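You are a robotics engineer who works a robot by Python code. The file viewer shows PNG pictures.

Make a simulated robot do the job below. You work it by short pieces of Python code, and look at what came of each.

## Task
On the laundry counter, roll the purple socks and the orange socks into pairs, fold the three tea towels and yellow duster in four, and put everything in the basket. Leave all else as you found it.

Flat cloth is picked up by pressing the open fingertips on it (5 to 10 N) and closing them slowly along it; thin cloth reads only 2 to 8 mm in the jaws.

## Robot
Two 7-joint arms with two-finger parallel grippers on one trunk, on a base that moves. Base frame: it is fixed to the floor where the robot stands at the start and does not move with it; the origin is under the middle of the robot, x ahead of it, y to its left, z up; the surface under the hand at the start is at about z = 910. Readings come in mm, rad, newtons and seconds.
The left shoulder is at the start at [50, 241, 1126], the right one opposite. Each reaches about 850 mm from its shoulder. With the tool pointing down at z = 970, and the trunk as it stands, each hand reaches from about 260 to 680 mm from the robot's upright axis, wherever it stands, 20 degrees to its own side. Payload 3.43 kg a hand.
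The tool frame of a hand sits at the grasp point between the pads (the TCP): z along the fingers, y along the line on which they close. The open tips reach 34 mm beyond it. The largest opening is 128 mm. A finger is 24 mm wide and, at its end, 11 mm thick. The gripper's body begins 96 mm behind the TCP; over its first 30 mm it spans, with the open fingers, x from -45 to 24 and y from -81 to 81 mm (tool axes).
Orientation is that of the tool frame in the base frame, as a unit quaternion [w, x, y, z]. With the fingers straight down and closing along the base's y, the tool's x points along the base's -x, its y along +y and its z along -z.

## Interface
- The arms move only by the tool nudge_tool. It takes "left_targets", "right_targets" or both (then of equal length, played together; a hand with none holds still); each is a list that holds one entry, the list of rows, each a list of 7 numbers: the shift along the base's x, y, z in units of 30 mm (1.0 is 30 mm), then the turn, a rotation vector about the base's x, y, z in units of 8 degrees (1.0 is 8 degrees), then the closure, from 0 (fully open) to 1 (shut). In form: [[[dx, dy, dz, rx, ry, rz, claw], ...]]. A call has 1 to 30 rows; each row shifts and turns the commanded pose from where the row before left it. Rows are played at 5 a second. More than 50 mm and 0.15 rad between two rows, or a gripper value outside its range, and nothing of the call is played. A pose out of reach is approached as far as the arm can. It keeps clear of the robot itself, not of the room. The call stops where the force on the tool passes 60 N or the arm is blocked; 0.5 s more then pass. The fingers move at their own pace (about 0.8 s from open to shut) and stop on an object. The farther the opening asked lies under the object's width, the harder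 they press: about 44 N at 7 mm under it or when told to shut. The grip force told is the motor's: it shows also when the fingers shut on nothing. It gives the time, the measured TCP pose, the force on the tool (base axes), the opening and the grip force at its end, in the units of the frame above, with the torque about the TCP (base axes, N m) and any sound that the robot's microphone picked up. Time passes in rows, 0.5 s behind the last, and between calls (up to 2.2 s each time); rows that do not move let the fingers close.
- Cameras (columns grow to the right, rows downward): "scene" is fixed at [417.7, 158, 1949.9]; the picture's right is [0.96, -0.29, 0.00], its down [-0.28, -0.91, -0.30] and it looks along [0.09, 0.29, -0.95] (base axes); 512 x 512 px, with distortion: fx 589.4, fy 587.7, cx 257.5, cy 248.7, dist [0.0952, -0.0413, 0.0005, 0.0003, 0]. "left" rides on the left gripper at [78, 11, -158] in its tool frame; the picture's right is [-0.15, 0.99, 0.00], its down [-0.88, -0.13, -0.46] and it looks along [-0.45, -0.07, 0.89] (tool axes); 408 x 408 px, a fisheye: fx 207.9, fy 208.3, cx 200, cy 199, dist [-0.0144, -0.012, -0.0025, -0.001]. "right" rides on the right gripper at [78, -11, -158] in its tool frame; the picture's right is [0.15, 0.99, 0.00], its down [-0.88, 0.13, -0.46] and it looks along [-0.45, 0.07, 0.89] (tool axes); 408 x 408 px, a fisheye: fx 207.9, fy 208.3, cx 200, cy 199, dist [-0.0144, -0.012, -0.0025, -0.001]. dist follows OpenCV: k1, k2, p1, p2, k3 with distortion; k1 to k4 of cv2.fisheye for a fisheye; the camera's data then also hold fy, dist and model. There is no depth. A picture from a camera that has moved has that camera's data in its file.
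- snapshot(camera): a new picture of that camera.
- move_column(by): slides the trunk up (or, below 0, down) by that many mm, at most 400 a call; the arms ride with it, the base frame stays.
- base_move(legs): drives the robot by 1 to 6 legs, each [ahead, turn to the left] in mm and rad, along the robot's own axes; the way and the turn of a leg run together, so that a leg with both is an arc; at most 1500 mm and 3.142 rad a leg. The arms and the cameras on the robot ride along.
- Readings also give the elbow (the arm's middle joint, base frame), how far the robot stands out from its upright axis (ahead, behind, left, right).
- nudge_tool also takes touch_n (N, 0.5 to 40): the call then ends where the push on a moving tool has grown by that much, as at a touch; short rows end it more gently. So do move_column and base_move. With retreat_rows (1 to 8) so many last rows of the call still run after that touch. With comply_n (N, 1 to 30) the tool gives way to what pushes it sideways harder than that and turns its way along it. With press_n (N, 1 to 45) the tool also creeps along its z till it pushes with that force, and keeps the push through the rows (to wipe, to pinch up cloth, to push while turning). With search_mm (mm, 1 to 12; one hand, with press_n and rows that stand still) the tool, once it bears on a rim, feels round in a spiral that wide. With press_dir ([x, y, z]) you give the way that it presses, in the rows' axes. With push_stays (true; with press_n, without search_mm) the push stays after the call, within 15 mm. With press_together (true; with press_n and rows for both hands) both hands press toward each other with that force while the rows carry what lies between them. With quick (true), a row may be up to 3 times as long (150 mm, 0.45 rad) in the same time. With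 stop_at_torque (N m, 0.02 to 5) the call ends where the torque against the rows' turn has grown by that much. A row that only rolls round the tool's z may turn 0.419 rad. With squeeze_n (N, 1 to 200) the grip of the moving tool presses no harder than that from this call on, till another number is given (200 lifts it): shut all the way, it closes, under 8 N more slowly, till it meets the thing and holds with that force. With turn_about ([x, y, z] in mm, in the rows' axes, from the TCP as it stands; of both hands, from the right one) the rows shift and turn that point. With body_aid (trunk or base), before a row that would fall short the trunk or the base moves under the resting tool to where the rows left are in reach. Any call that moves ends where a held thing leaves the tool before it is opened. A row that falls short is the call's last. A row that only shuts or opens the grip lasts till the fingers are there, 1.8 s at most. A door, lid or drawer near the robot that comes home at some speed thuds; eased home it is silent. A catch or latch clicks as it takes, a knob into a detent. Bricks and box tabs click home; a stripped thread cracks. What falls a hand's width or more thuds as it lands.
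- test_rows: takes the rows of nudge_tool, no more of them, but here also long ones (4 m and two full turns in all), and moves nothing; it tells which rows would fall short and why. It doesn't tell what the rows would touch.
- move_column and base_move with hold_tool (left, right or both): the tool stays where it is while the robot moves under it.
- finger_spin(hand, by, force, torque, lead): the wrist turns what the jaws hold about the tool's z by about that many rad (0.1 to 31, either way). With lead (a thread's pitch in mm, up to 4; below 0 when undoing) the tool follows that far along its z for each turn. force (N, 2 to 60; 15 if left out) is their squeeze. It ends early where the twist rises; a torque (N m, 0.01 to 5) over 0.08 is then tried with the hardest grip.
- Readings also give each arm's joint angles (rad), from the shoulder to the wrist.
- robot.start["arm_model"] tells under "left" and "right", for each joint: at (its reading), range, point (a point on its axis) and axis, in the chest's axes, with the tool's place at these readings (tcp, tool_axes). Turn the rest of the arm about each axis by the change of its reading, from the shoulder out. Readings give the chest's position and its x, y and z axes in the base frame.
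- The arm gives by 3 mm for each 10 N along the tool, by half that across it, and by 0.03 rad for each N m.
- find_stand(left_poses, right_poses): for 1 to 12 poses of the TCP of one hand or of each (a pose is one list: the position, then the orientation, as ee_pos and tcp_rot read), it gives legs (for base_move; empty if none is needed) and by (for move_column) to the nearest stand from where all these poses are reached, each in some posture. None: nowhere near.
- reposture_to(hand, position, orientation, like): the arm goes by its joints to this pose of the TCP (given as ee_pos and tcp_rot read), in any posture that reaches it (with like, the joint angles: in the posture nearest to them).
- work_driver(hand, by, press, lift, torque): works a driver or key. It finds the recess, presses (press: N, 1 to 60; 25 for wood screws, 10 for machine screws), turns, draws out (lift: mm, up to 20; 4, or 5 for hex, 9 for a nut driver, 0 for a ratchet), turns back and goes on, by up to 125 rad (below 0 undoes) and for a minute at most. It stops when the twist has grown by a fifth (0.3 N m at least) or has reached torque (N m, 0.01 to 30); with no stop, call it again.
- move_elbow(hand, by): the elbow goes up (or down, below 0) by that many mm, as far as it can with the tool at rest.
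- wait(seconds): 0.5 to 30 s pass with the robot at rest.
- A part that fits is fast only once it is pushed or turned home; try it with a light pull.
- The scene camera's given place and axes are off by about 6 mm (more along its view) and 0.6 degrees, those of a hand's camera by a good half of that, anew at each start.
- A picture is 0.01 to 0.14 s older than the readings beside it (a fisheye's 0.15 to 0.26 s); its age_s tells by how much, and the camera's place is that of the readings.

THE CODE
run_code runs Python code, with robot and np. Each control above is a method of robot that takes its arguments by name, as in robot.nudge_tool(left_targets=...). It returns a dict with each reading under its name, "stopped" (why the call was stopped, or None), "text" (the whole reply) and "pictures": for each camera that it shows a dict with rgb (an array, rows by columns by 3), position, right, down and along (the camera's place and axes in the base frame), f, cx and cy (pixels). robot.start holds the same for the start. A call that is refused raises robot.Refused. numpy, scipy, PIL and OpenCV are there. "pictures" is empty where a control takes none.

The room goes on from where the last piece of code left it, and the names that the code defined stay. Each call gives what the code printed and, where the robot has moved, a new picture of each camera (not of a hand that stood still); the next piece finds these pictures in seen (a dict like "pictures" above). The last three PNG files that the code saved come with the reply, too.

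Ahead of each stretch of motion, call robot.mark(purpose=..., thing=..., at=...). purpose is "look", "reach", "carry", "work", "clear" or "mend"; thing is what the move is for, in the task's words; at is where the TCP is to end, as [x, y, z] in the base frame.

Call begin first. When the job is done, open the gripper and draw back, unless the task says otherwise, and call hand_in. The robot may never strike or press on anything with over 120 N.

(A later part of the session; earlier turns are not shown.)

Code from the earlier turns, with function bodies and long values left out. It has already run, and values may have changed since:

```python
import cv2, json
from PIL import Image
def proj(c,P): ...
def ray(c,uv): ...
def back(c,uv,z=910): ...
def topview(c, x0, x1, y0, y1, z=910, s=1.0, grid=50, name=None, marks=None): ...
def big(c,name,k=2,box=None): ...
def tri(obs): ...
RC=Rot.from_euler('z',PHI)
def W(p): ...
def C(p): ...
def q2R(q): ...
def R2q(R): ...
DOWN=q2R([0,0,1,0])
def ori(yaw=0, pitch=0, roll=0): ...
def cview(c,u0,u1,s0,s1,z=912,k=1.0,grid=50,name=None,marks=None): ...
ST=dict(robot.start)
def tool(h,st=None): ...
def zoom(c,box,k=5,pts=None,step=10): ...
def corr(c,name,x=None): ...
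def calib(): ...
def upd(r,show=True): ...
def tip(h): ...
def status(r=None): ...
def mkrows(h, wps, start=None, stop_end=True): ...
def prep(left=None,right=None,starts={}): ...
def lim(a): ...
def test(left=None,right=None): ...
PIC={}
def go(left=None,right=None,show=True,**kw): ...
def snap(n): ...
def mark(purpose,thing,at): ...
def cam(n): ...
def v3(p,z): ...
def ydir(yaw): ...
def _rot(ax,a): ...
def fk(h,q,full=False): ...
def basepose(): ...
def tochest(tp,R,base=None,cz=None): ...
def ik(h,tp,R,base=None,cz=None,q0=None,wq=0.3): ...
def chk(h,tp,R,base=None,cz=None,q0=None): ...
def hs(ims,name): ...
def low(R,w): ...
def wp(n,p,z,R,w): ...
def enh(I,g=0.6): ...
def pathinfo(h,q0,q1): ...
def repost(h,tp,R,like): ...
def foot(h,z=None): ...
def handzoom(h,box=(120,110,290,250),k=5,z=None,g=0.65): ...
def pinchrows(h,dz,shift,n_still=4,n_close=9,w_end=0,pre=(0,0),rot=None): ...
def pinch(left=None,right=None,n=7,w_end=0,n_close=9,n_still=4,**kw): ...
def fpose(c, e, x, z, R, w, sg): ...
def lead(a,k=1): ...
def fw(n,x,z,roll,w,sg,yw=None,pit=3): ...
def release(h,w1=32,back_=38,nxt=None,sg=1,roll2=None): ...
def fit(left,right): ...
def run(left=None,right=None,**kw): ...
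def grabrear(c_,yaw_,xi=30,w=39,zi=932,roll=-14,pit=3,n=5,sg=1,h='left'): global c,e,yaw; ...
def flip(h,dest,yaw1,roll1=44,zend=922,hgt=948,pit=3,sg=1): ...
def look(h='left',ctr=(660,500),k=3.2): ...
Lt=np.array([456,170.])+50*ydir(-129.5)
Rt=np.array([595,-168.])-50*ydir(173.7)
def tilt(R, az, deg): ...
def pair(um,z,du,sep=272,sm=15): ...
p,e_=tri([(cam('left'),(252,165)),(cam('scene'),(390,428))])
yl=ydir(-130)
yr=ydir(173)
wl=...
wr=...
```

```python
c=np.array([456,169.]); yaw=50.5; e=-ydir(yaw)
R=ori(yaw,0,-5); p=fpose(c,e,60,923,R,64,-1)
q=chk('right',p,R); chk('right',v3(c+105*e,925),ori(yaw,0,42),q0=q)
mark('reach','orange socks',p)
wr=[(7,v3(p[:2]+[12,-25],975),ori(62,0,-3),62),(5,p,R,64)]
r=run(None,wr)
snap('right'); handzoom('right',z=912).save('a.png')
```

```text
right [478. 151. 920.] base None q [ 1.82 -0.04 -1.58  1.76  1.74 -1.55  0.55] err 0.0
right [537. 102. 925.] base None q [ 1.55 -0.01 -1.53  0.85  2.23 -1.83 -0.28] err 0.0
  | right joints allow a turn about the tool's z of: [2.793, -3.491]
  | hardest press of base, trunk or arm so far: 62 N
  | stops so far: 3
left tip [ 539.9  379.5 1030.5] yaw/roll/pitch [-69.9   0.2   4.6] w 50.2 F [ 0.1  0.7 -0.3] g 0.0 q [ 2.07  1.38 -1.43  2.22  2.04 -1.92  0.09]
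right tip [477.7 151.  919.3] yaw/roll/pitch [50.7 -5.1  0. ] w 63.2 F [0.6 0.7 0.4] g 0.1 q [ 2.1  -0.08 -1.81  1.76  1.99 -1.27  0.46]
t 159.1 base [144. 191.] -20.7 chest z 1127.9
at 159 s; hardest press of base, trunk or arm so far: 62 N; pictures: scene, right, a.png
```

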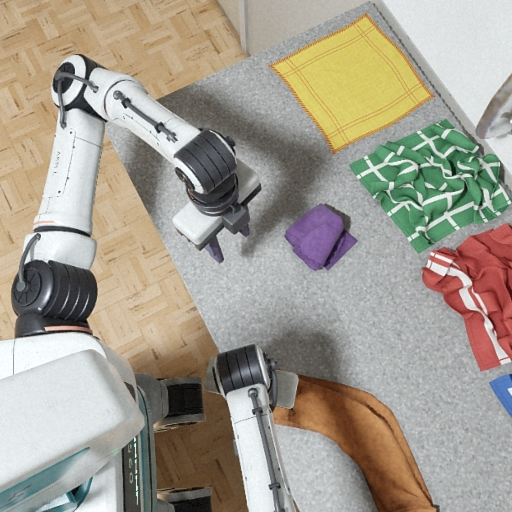

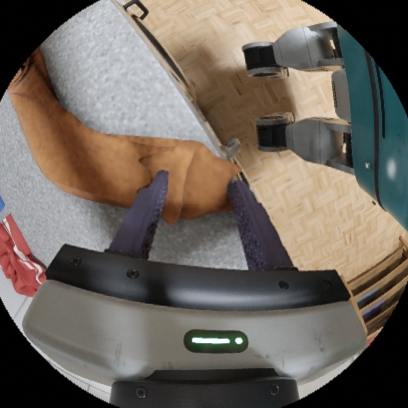

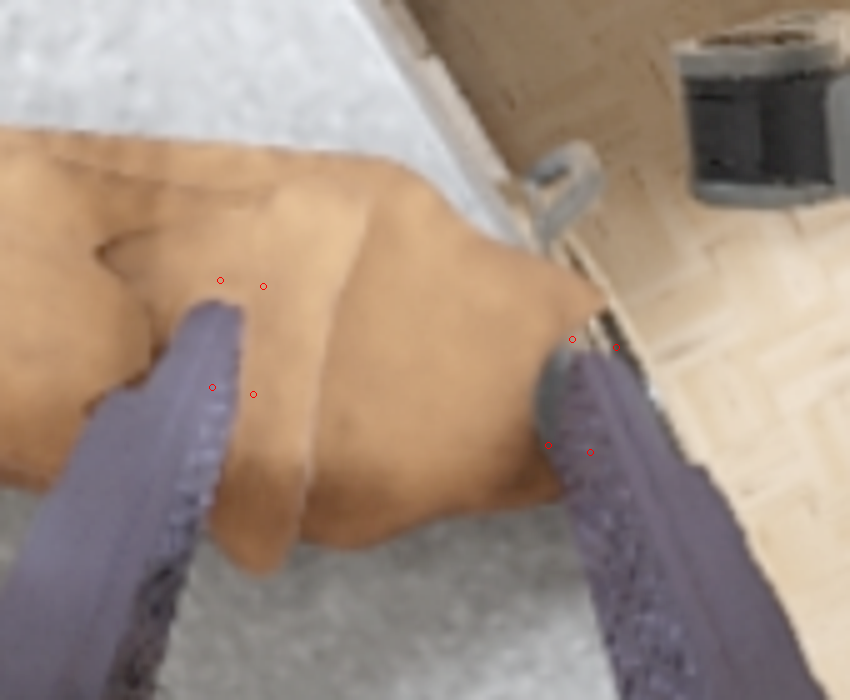

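```python
mark('work','orange socks',v3(c+62*e,912))
r=pinch(right=(-3,29*e,4*e),n=6,n_close=9,n_still=3)
snap('right'); handzoom('right').save('a.png')
```

```text
| right joints allow a turn about the tool's z of: [2.967, -3.316]
  | hardest press of base, trunk or arm so far: 62 N
  | stops so far: 3
left tip [ 539.7  379.5 1030.4] yaw/roll/pitch [-69.9   0.2   4.6] w 50.2 F [ 0.1  0.8 -0.4] g 0.0 q [ 2.07  1.38 -1.43  2.22  2.04 -1.92  0.09]
right tip [504.4 129.5 914.4] yaw/roll/pitch [50.3 -5.3  0.1] w 24.4 F [-0.9 -0.2  6. ] g 1.5 q [ 2.06 -0.04 -1.84  1.7   1.96 -1.28  0.39]
t 163.1 base [144. 191.] -20.7 chest z 1127.9
at 163 s; hardest press of base, trunk or arm so far: 62 N; pictures: scene, right, a.png
```

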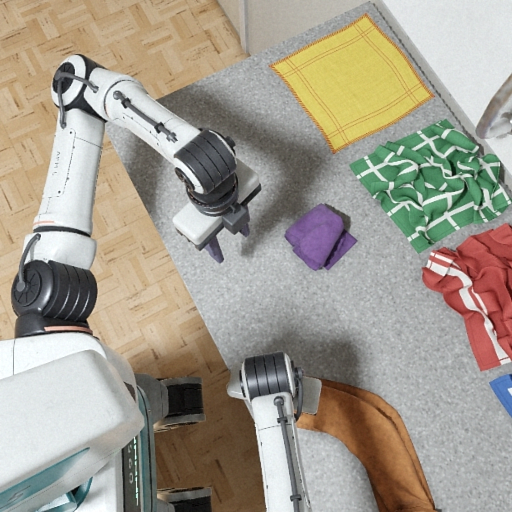

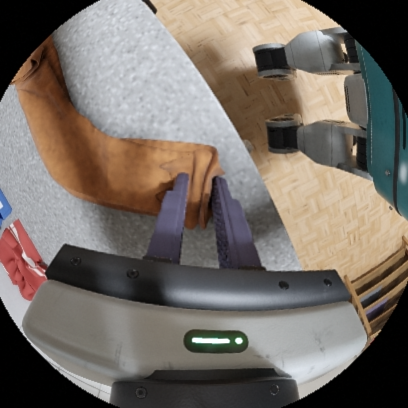

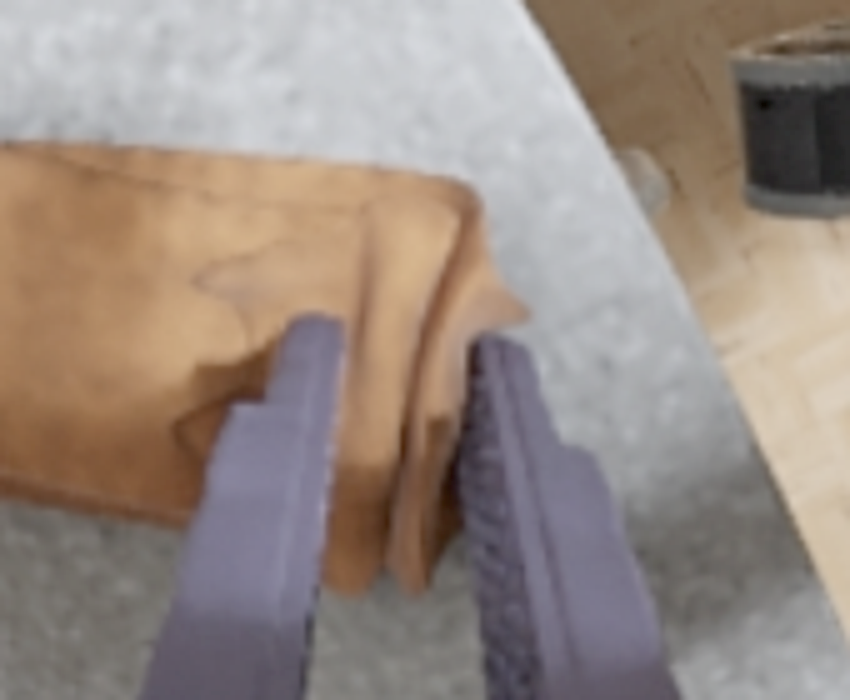

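```python
r=upd(robot.nudge_tool(right_targets=[[[0,0,0,0,0,0,1.0]]*2]))
snap('right'); handzoom('right').save('a.png')
```

```text
| right joints allow a turn about the tool's z of: [2.967, -3.316]
  | hardest press of base, trunk or arm so far: 62 N
  | stops so far: 3
left tip [ 539.6  379.6 1030.5] yaw/roll/pitch [-69.9   0.2   4.6] w 50.2 F [0.3 0.  0.1] g 0.1 q [ 2.07  1.38 -1.43  2.22  2.04 -1.92  0.09]
right tip [504.3 129.7 915.2] yaw/roll/pitch [50.5 -5.2  0.4] w 6.2 F [0.  0.  5.4] g 15.7 q [ 2.06 -0.04 -1.84  1.71  1.95 -1.28  0.39]
t 165.2 base [144. 191.] -20.7 chest z 1127.9
at 165 s; hardest press of base, trunk or arm so far: 62 N; pictures: scene, right, a.png
```

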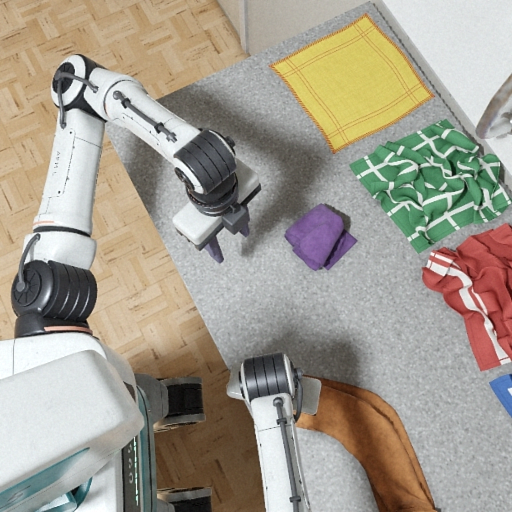

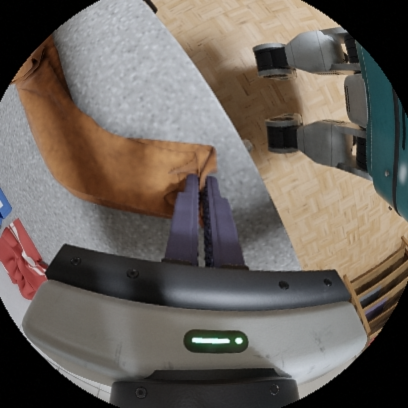

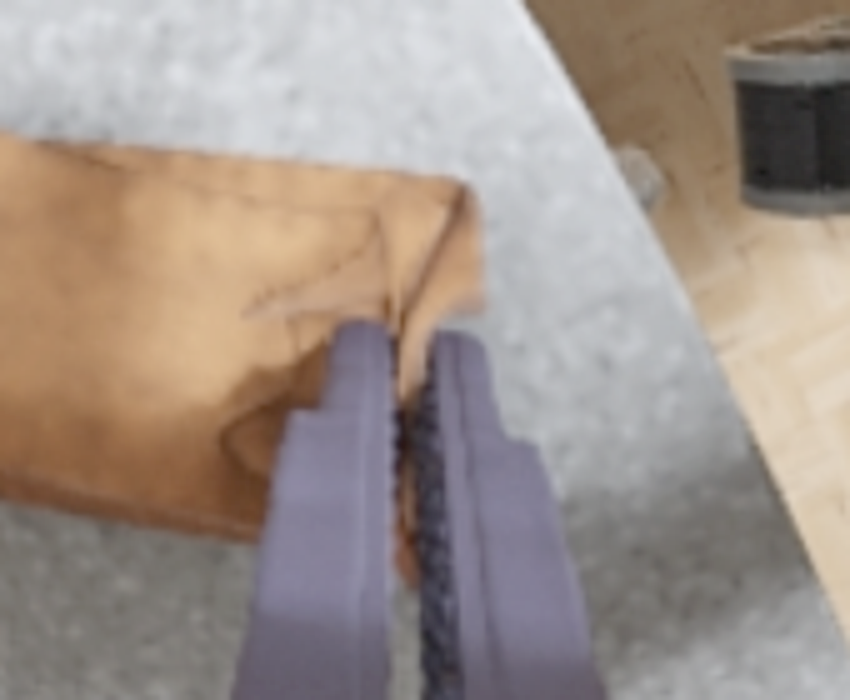

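```python
p0=tip('right')[:2]
wr=flip('right',p0+50*e,49,roll1=44,zend=921,hgt=946,pit=0)
r=run(None,wr)
if r and not r['stopped']:
    snap('right'); handzoom('right',box=(150,100,260,210),k=5).save('b.png')
    wr=release('right',w1=32,roll2=ori(49,0,34))+[(7,v3(p0+34*e,968),ori(49,0,-12),44)]
    r=run(None,wr,ld=1)
look('right',ctr=(545,100))
```

```text
| right joints allow a turn about the tool's z of: [3.491, -2.793]
  | hardest press of base, trunk or arm so far: 62 N
  | stops so far: 3
left tip [ 539.7  379.5 1030.5] yaw/roll/pitch [-69.9   0.2   4.6] w 50.2 F [0.6 1.  0. ] g 0.0 q [ 2.07  1.38 -1.43  2.22  2.04 -1.92  0.09]
right tip [541.5  97.8 925. ] yaw/roll/pitch [49.5 44.2 -0.1] w 6.0 F [0.1 3.5 3.8] g 14.9 q [ 1.6  -0.03 -1.69  0.78  2.39 -1.82 -0.35]
t 167.9 base [144. 191.] -20.7 chest z 1127.6
  | right joints allow a turn about the tool's z of: [2.967, -3.316]
  | hardest press of base, trunk or arm so far: 62 N
  | stops so far: 3
left tip [ 539.8  379.4 1030.3] yaw/roll/pitch [-69.9   0.2   4.6] w 50.2 F [-0.3  1.3  0.1] g 0.1 q [ 2.07  1.38 -1.44  2.22  2.04 -1.92  0.09]
right tip [530.4 108.  967.3] yaw/roll/pitch [ 48.8 -12.    0.1] w 43.4 F [ 0.4 -1.2  0.4] g 0.0 q [ 2.17 -0.03 -1.82  1.66  1.97 -1.37  0.36]
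t 171.5 base [144. 191.] -20.7 chest z 1128.8
at 171 s; hardest press of base, trunk or arm so far: 62 N; pictures: scene, right, b.png, a.png
```

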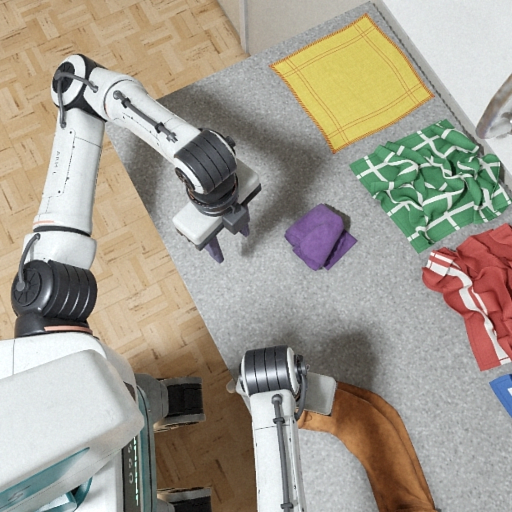

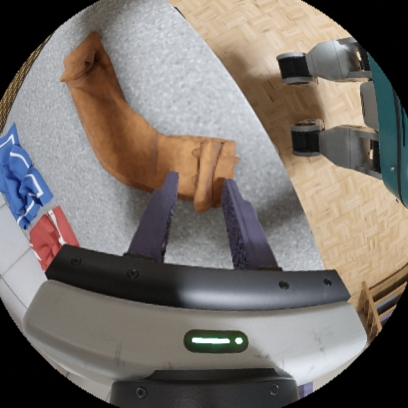

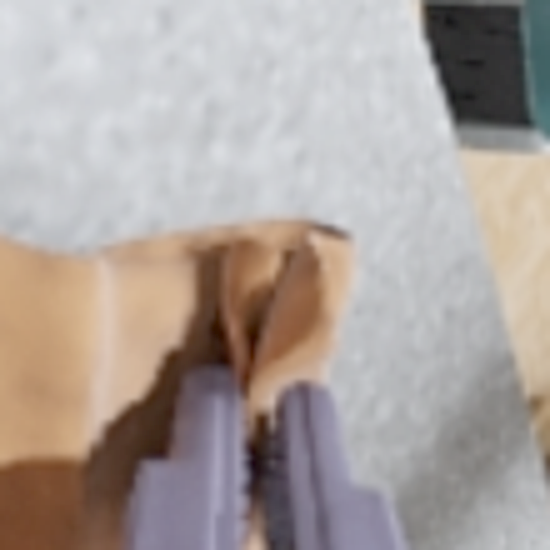

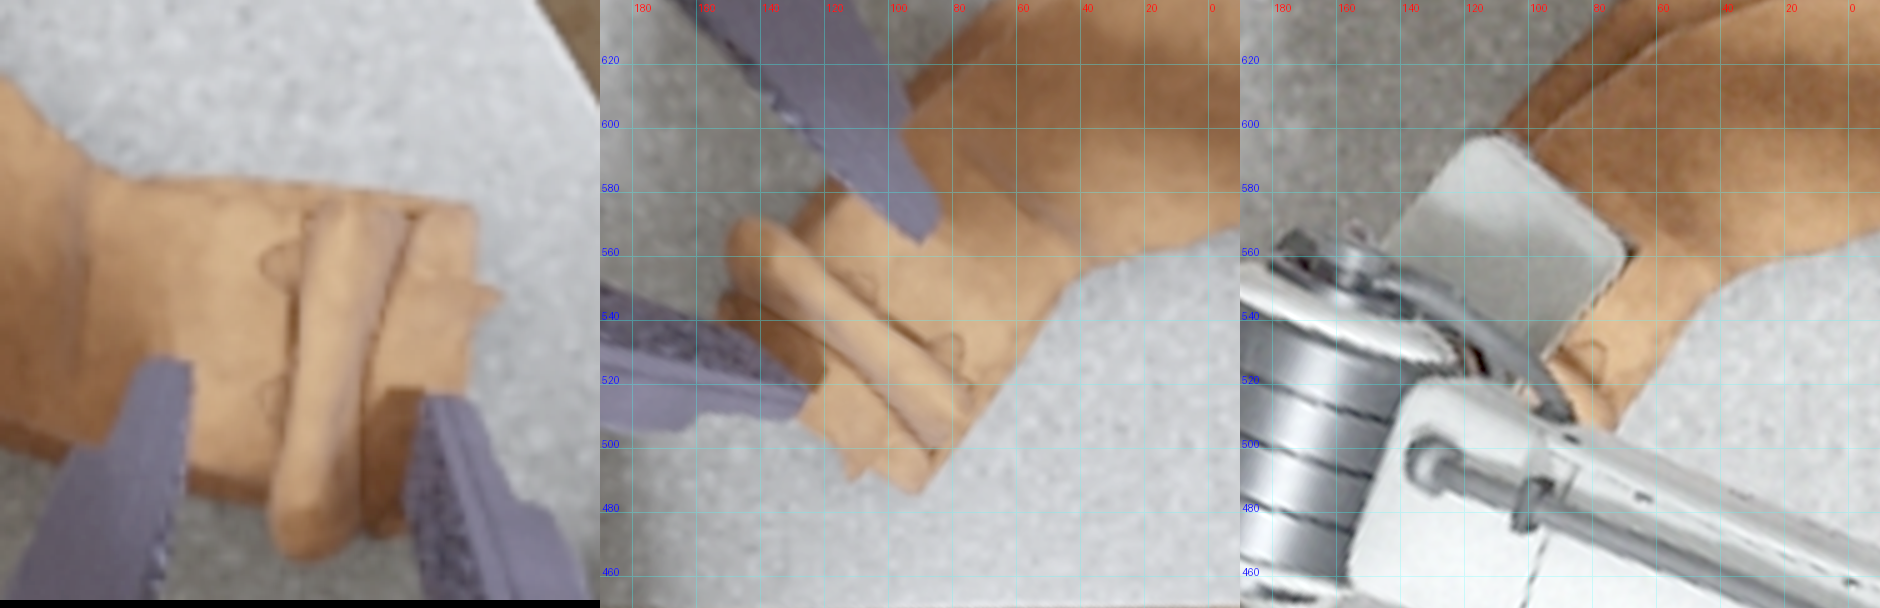

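```python
def shut(h):
    for i in range(3):
        if ST[h+'_gripper_force']>7: break
        upd(robot.nudge_tool(**{h+'_targets':[[[0,0,0,0,0,0,1.0]]]}),False)
    print(h,'w',ST[h+'_grip_width'],'g',ST[h+'_gripper_force'])
wr=grabrear((517,120),47,xi=29,w=39,zi=930,roll=-12,pit=0)
r=run(None,wr,show=False)
if r and not r['stopped']:
    r=pinch(right=(-6,12*e),n=5,n_close=9,n_still=3); shut('right')
snap('right'); A=handzoom('right',box=(150,110,260,220),k=6); A.save('a.png')
```

```text
| right joints allow a turn about the tool's z of: [2.793, -3.491]
  | hardest press of base, trunk or arm so far: 62 N
  | stops so far: 3
left tip [ 539.8  379.5 1030.4] yaw/roll/pitch [-69.9   0.2   4.6] w 50.2 F [-0.1  1.2  0.4] g 0.1 q [ 2.07  1.38 -1.44  2.22  2.04 -1.92  0.09]
right tip [533.  105.7 917.9] yaw/roll/pitch [ 46.7 -12.    0.1] w 6.5 F [ 0.1 -0.5  1. ] g 26.4 q [ 2.09 -0.06 -1.89  1.68  1.88 -1.3   0.44]
t 176.8 base [144. 191.] -20.7 chest z 1128.8
right w 6.5 g 26.4
at 177 s; hardest press of base, trunk or arm so far: 62 N; pictures: scene, right, a.png
```

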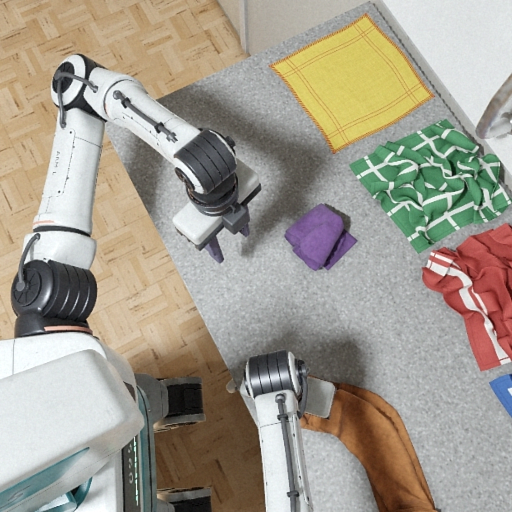

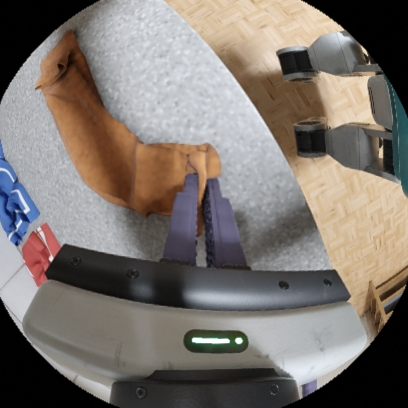

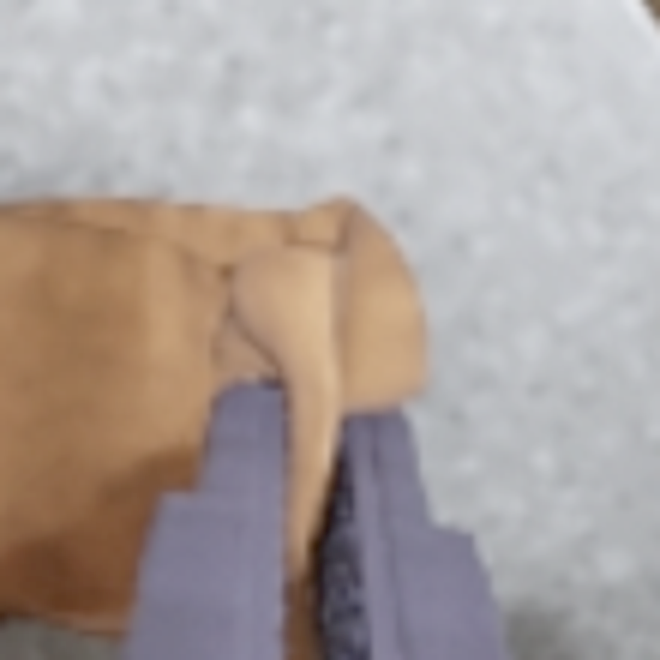

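```python
snap('left'); snap('right')
I=zoom(PIC['right'],(175,130,235,245),9,step=1000); a=np.array(I).astype(float); a=np.clip((a-60)*1.5,0,255)
hs([Image.fromarray(a.astype(np.uint8)),enh(zoom(PIC['left'],(140,200,230,270),8,step=1000))],'a.png')
```

```text
at 177 s; hardest press of base, trunk or arm so far: 62 N; pictures: a.png
```

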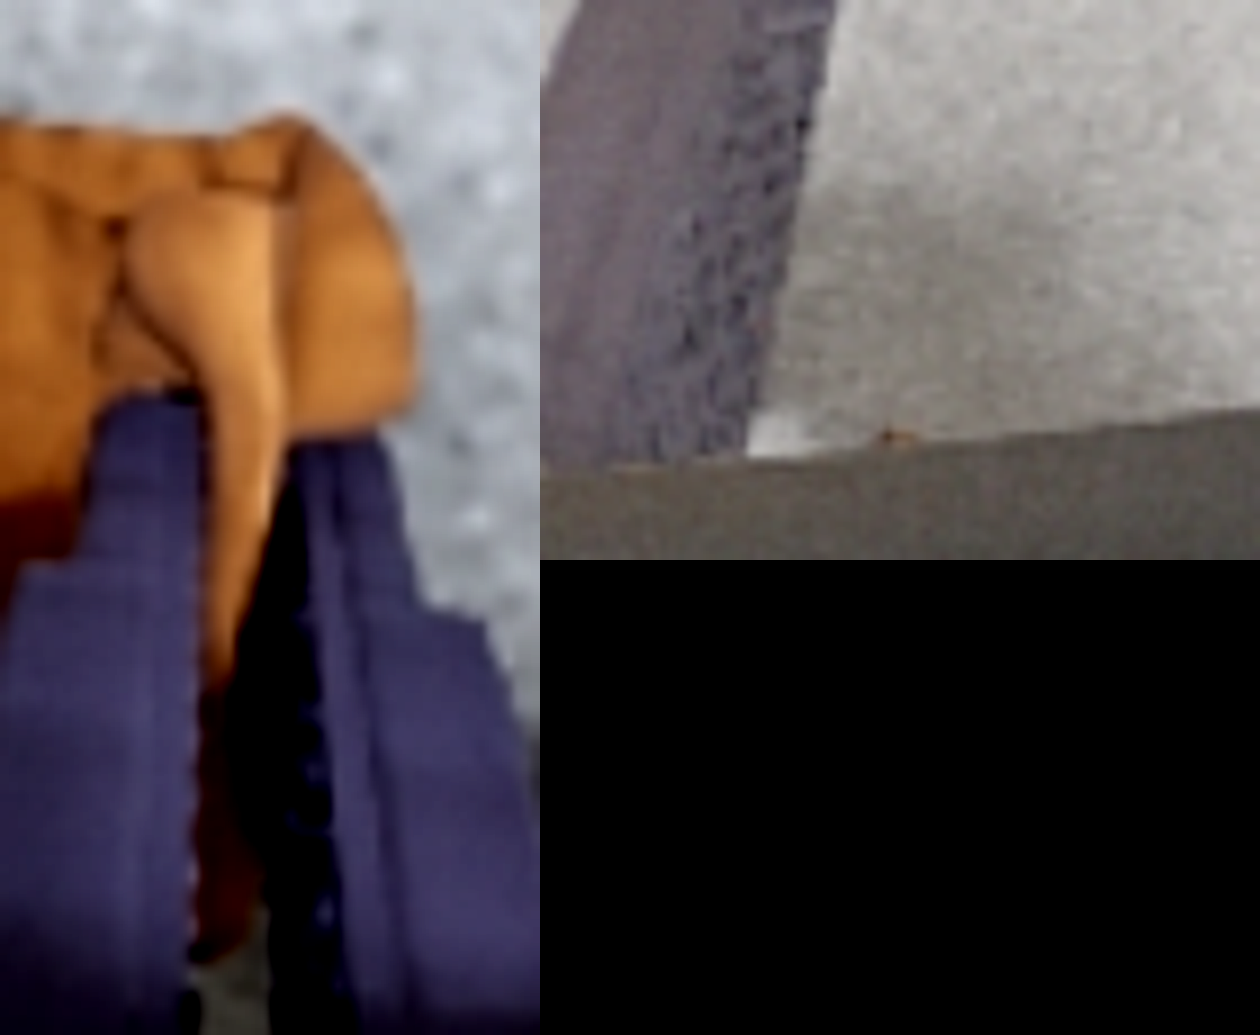

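```python
p0=tip('right')[:2]
wr=flip('right',p0+52*e,44,roll1=42,zend=921,hgt=947,pit=0)
r=run(None,wr)
if r and not r['stopped']:
    snap('right'); handzoom('right',box=(150,100,260,210),k=5).save('b.png')
    wr=release('right',w1=32,roll2=ori(44,0,32))+[(7,v3(p0+36*e,968),ori(43,0,-12),44)]
    r=run(None,wr,ld=1)
look('right',ctr=(575,70))
```

```text
| right joints allow a turn about the tool's z of: [3.491, -2.618]
  | hardest press of base, trunk or arm so far: 62 N
  | stops so far: 3
left tip [ 539.7  379.5 1030.4] yaw/roll/pitch [-69.9   0.2   4.6] w 50.2 F [ 0.8  1.3 -1. ] g 0.0 q [ 2.06  1.38 -1.44  2.22  2.04 -1.91  0.08]
right tip [570.8  69.4 926. ] yaw/roll/pitch [44.4 42.   0.1] w 6.5 F [0.1 2.2 2.4] g 26.2 q [ 1.61 -0.03 -1.7   0.65  2.36 -1.83 -0.38]
t 179.4 base [144. 191.] -20.7 chest z 1129.6
  | right joints allow a turn about the tool's z of: [2.967, -3.316]
  | hardest press of base, trunk or arm so far: 62 N
  | stops so far: 3
left tip [ 539.8  379.5 1030.4] yaw/roll/pitch [-69.9   0.2   4.6] w 50.2 F [-0.5  0.4 -1.2] g 0.0 q [ 2.07  1.38 -1.44  2.22  2.04 -1.92  0.09]
right tip [559.3  81.3 967.6] yaw/roll/pitch [ 42.9 -12.4   0.5] w 42.9 F [ 0.9 -0.4  0. ] g 0.0 q [ 2.14 -0.01 -1.86  1.57  1.96 -1.39  0.35]
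t 183.1 base [144. 191.] -20.7 chest z 1128.8
at 183 s; hardest press of base, trunk or arm so far: 62 N; pictures: scene, right, b.png, a.png
```

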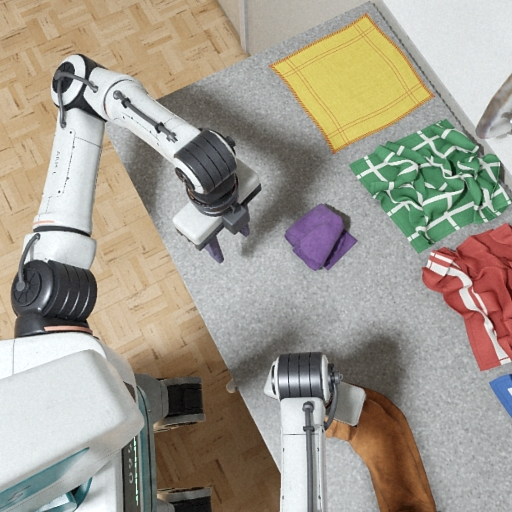

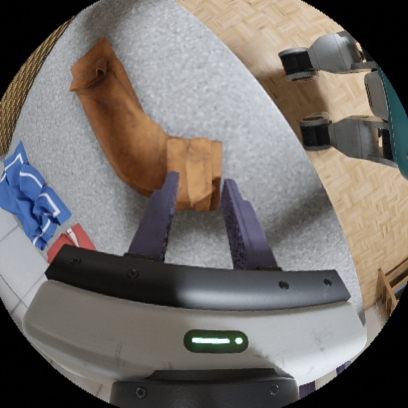

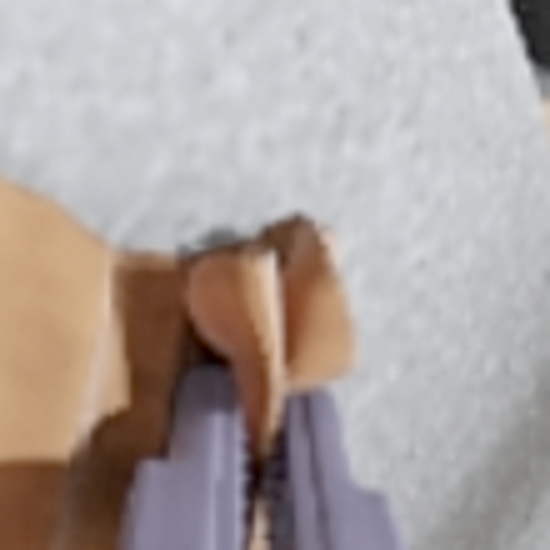

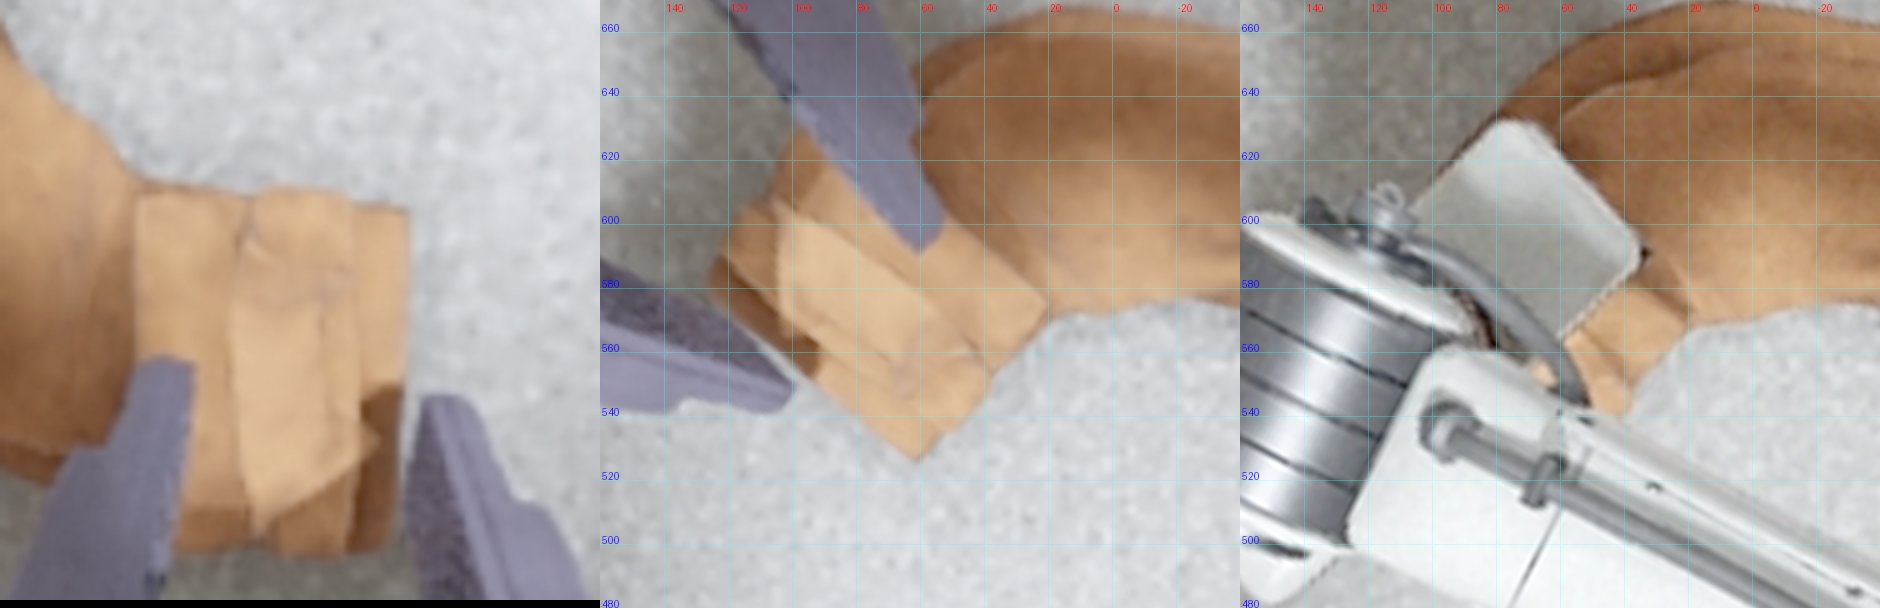

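```python
def avg(n,k=6):
    A=[robot.snapshot(camera=n)['pictures'][n] for i in range(k)]
    c_=dict(A[-1]); c_['rgb']=np.mean([a['rgb'] for a in A],0).astype(np.uint8); PIC[n]=c_; return c_
def gray(c_,box,k=9):
    I=zoom(c_,box,k,step=1000); a=np.array(I).astype(float); g=a[...,0]*.6+a[...,1]*.4
    g=g+1.2*(g-cv2.GaussianBlur(g,(0,0),k*1.5)); lo,hi=np.percentile(g,[2,99]); g=np.clip((g-lo)/(hi-lo),0,1)
    return Image.fromarray((g*255).astype(np.uint8)).convert('RGB')
avg('right'); avg('scene')
hs([gray(PIC['right'],(145,120,235,220),9),gray(PIC['scene'],(315,380,415,480),9)],'a.png')
```

```text
at 183 s; hardest press of base, trunk or arm so far: 62 N; pictures: a.png
```

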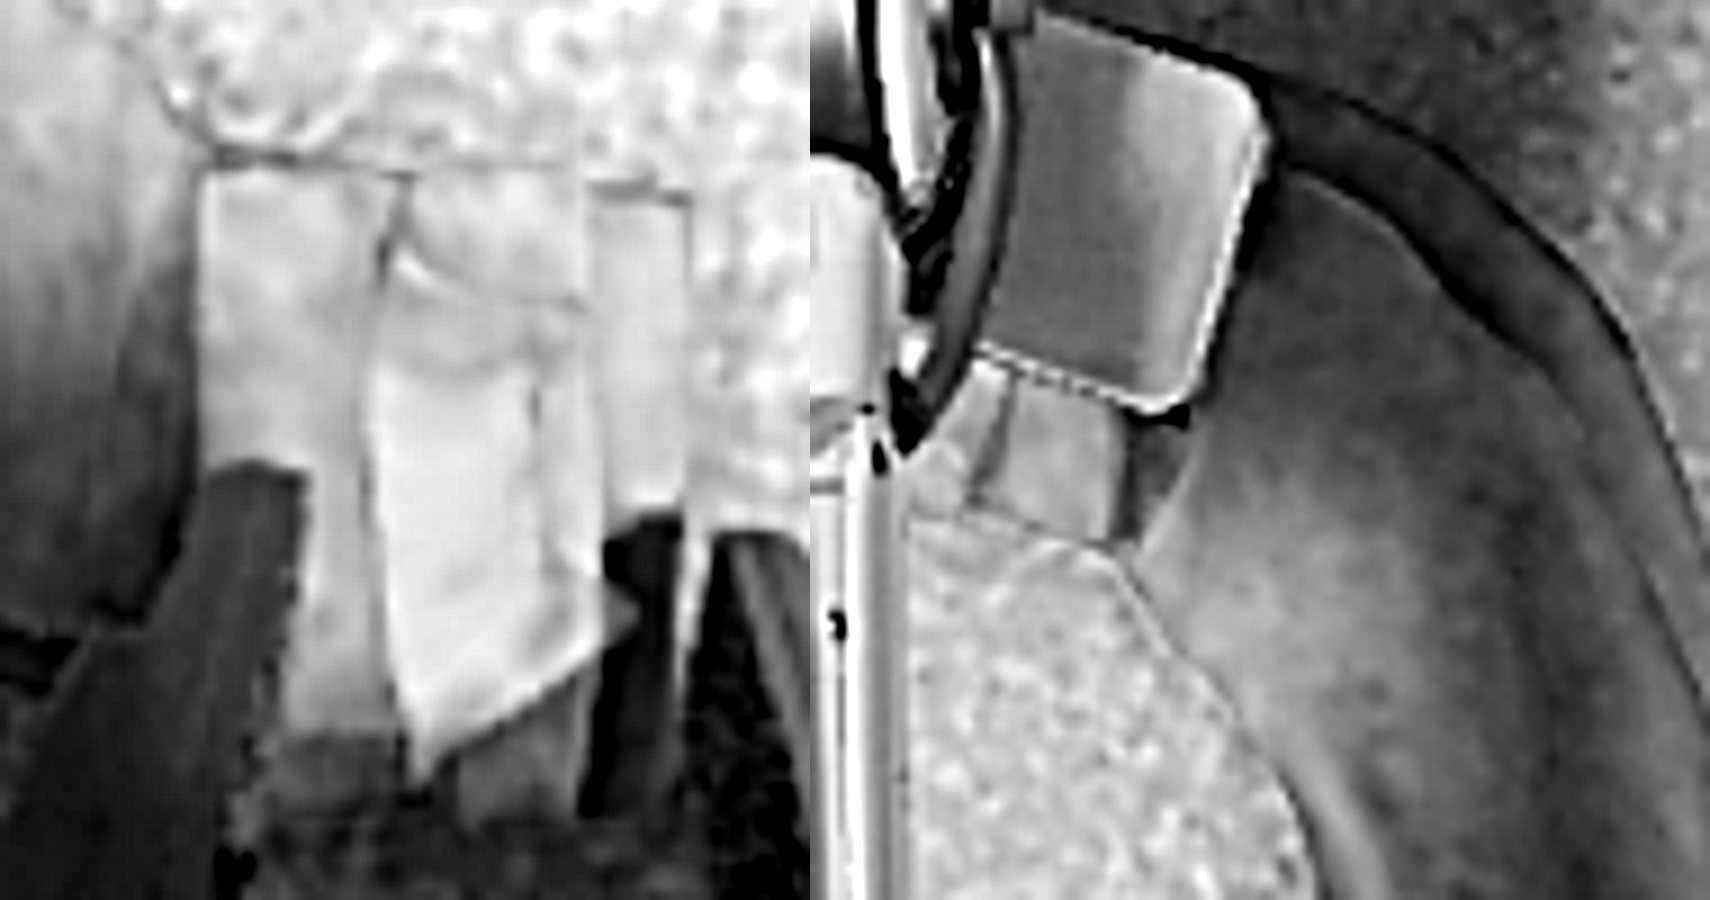

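```python
def rockpinch(h,c_,yaw_,xi,w0,w1,roll0=-10,roll1=8,pit=0,zi=924,n=5,pre=None):
    global c,e,yaw
    c=np.array(c_,float); yaw=yaw_; e=-ydir(yaw)
    def P(w,rl,z):
        R=ori(yaw,pit,rl); return fpose(c,e,xi,z,R,w,-1),R,w
    r=run(**{h:(pre or [])+[(6,)+P(w0,roll0,zi+4)]},show=False,squeeze_n=200)
    if r is None or r['stopped']: return r
    N=8; ws=np.linspace(w0,w1,N+1)[1:]; f=np.clip((np.arange(1,N+1)-2)/(N-3),0,1)
    wp_=[(2,)+P(w0,roll0,zi-3),(3,)+P(w0,roll0,zi-3)]+[(1,)+P(w,roll0+(roll1-roll0)*a,zi-3) for w,a in zip(ws,f)]+[(2,)+P(w1,roll1,zi-3)]
    return run(**{h:wp_},ld=1,press_n=n,press_dir=[0,0,-1])
r=rockpinch('right',(557,93),46,xi=31,w0=40,w1=7,roll0=-10,roll1=8)
avg('right',3); hs([handzoom('right',box=(150,110,260,220),k=6),gray(PIC['right'],(160,120,250,230),6)],'a.png')
```

```text
| right joints allow a turn about the tool's z of: [3.316, -2.967]
  | hardest press of base, trunk or arm so far: 62 N
  | stops so far: 3
left tip [ 539.5  379.7 1030.5] yaw/roll/pitch [-69.9   0.2   4.6] w 50.2 F [ 0.4  1.6 -1.7] g 0.0 q [ 2.07  1.38 -1.43  2.22  2.04 -1.92  0.09]
right tip [576.3  75.3 920.4] yaw/roll/pitch [46.1  8.1  0.1] w 8.3 F [-1.8  2.5  5.7] g 11.4 q [ 1.88  0.05 -1.82  1.29  2.08 -1.44 -0.01]
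t 188.3 base [144. 191.] -20.7 chest z 1128.6
at 189 s; hardest press of base, trunk or arm so far: 62 N; pictures: scene, right, a.png
```

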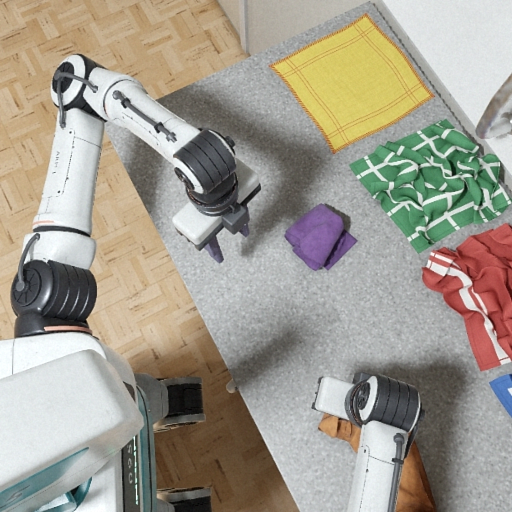

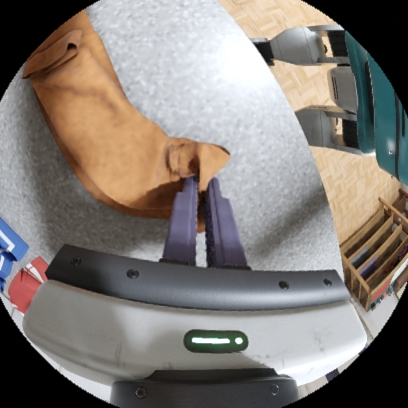

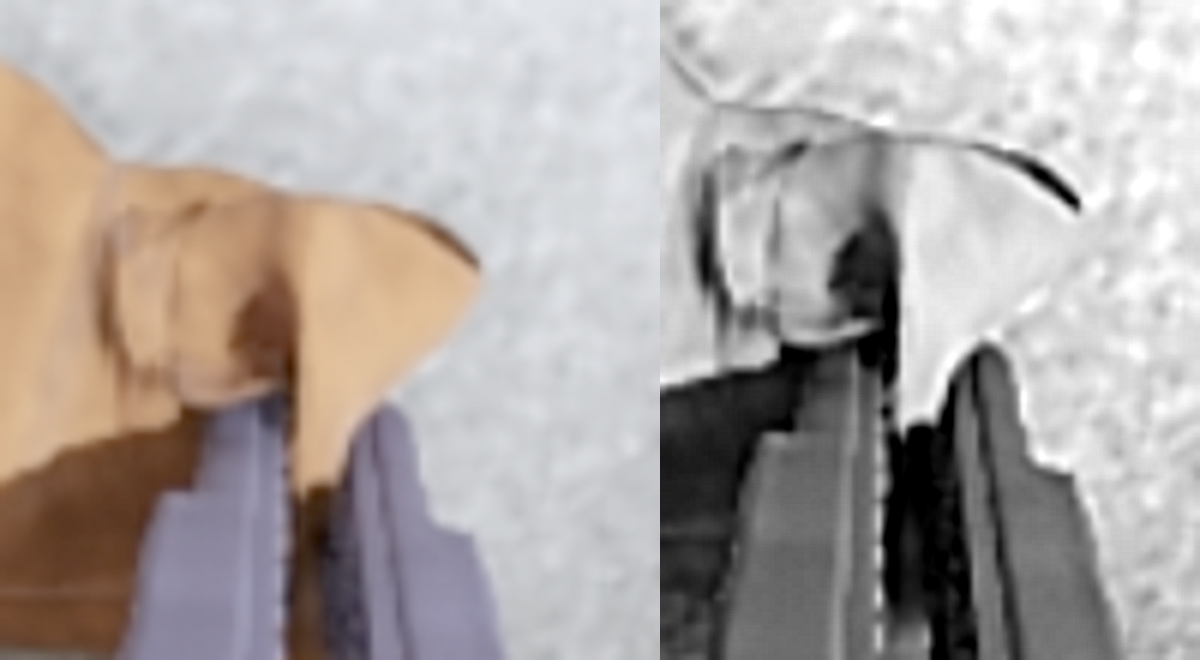

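```python
def flip(h,dest,yaw1,roll1=44,zend=925,hgt=950,pit=0,w=0):
    p=tip(h); E=(RC.inv()*tool(h)[1]*DOWN.inv()).as_euler('ZXY',degrees=True); y0=E[0]; r0=E[1]; p0=p[:2]; dest=np.array(dest,float)
    f=lambda t:p0+(dest-p0)*t
    R=ori(yaw1,pit,roll1)
    return [(3,v3(f(.15),hgt-6),ori(y0+(yaw1-y0)*.2,pit,r0+(roll1-r0)*.22),w),(3,v3(f(.6),hgt),ori(y0+(yaw1-y0)*.6,pit,r0+(roll1-r0)*.58),w),(4,v3(dest,zend+low(R,10)),R,w)]
wr=flip('right',(608,36),29,roll1=42,zend=922,hgt=954,w=6)
r=run(None,wr)
if r and not r['stopped']:
    snap('right'); handzoom('right',box=(150,100,260,210),k=5).save('b.png')
    wr=release('right',w1=32,roll2=ori(28,0,32))+[(7,v3((598,52),968),ori(27,0,-10),44)]
    r=run(None,wr,ld=1)
look('right',ctr=(600,30))
```

```text
| right joints allow a turn about the tool's z of: [3.316, -2.793]
  | hardest press of base, trunk or arm so far: 62 N
  | stops so far: 3
left tip [ 539.9  379.6 1030.4] yaw/roll/pitch [-69.9   0.2   4.6] w 50.2 F [ 0.5  0.8 -1.4] g 0.0 q [ 2.07  1.38 -1.43  2.22  2.04 -1.92  0.09]
right tip [607.5  34.7 928.9] yaw/roll/pitch [28.9 42.2 -0.3] w 8.3 F [-0.4  0.9  2.5] g 10.8 q [ 1.6   0.05 -1.66  0.61  2.37 -1.76 -0.26]
t 192.3 base [144. 191.] -20.7 chest z 1128.7
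  | right joints allow a turn about the tool's z of: [2.793, -3.491]
  | hardest press of base, trunk or arm so far: 62 N
  | stops so far: 3
left tip [ 539.9  379.5 1030.4] yaw/roll/pitch [-69.9   0.2   4.6] w 50.2 F [ 0.6  1.4 -1.5] g 0.1 q [ 2.07  1.38 -1.44  2.22  2.04 -1.92  0.09]
right tip [598.9  51.9 967.6] yaw/roll/pitch [ 26.9 -10.3   0.2] w 43.7 F [0.4 0.2 0.5] g 0.1 q [ 2.09 -0.04 -1.91  1.33  2.   -1.46  0.42]
t 195.8 base [144. 191.] -20.7 chest z 1128.7
at 196 s; hardest press of base, trunk or arm so far: 62 N; pictures: scene, right, b.png, a.png
```

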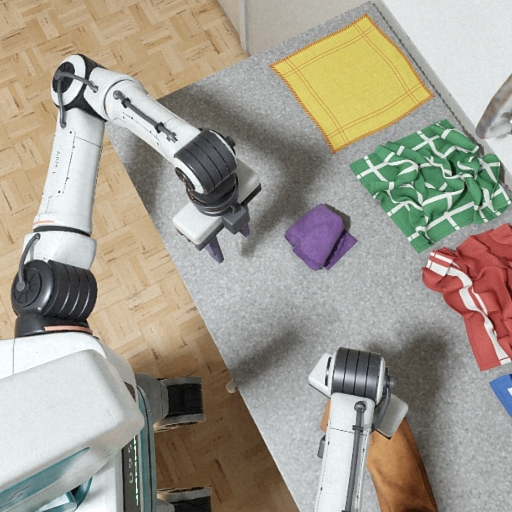

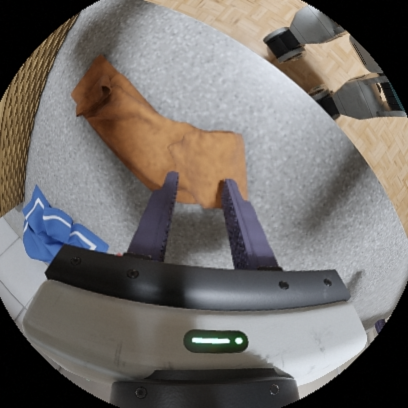

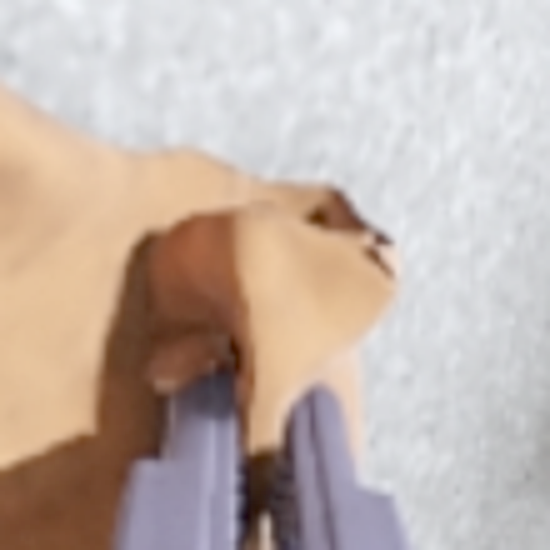

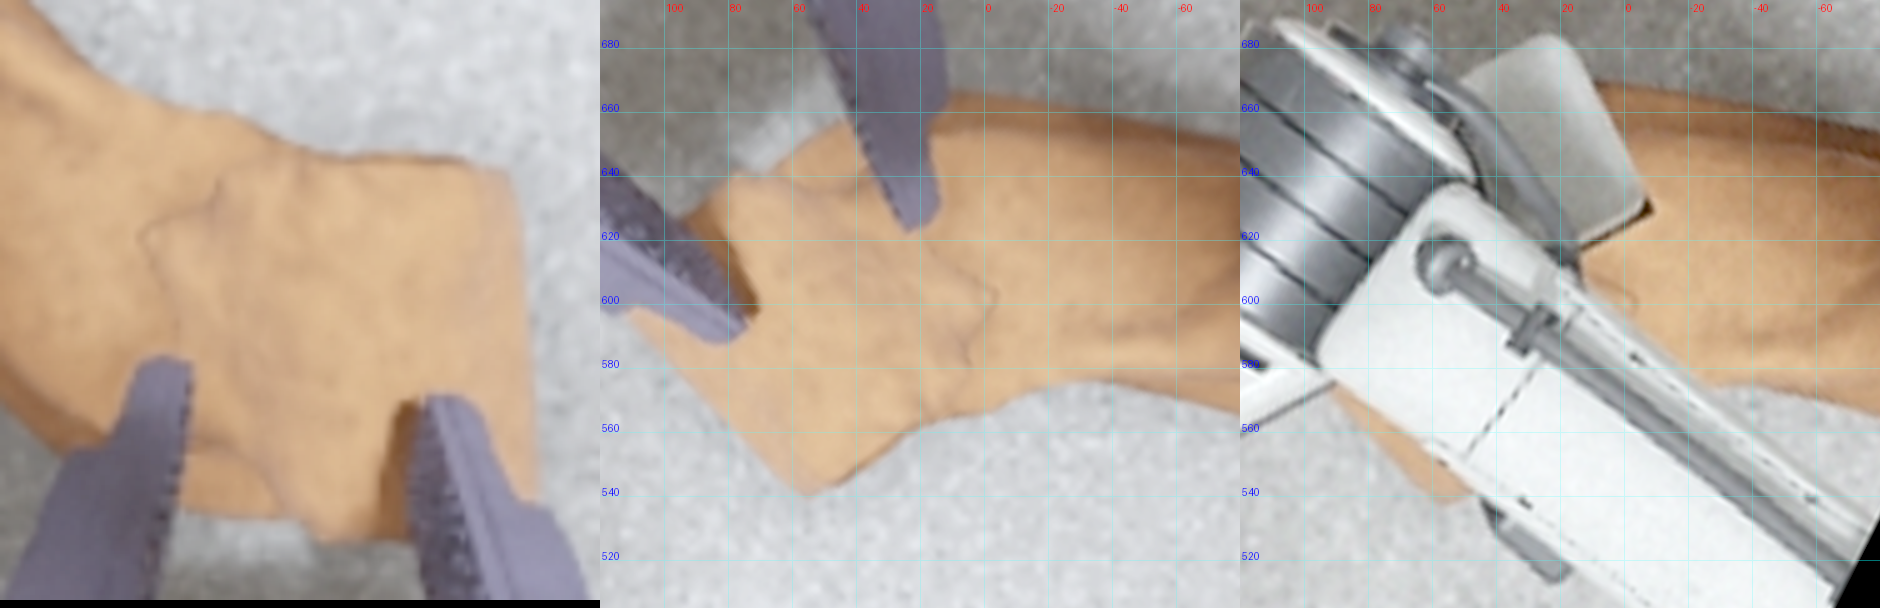

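```python
r=rockpinch('right',(576,87),39,xi=30,w0=40,w1=8,roll0=-11,roll1=6)
avg('right',3); hs([handzoom('right',box=(150,110,260,220),k=6),gray(PIC['right'],(160,120,250,230),6)],'a.png')
```

```text
STOPPED: stopped in row 15 (right hand): the held thing left the tool; the commanded pose is now the measured one
  | right joints allow a turn about the tool's z of: [3.316, -3.142]
  | hardest press of base, trunk or arm so far: 62 N
  | stops so far: 3
  | stopped in row 15 (right hand): the held thing left the tool; the commanded pose is now the measured one
left tip [ 539.6  379.6 1030.5] yaw/roll/pitch [-69.9   0.2   4.6] w 50.2 F [ 0.2  1.4 -1.3] g 0.0 q [ 2.07  1.38 -1.43  2.22  2.04 -1.92  0.09]
right tip [591.8  68.2 921.8] yaw/roll/pitch [38.9  5.7  0.2] w 7.3 F [-0.5  0.6  3.4] g 33.8 q [ 1.9   0.04 -1.84  1.26  2.06 -1.42  0.1 ]
t 201.3 base [144. 191.] -20.7 chest z 1127.9
at 201 s; hardest press of base, trunk or arm so far: 62 N; pictures: scene, right, a.png
```

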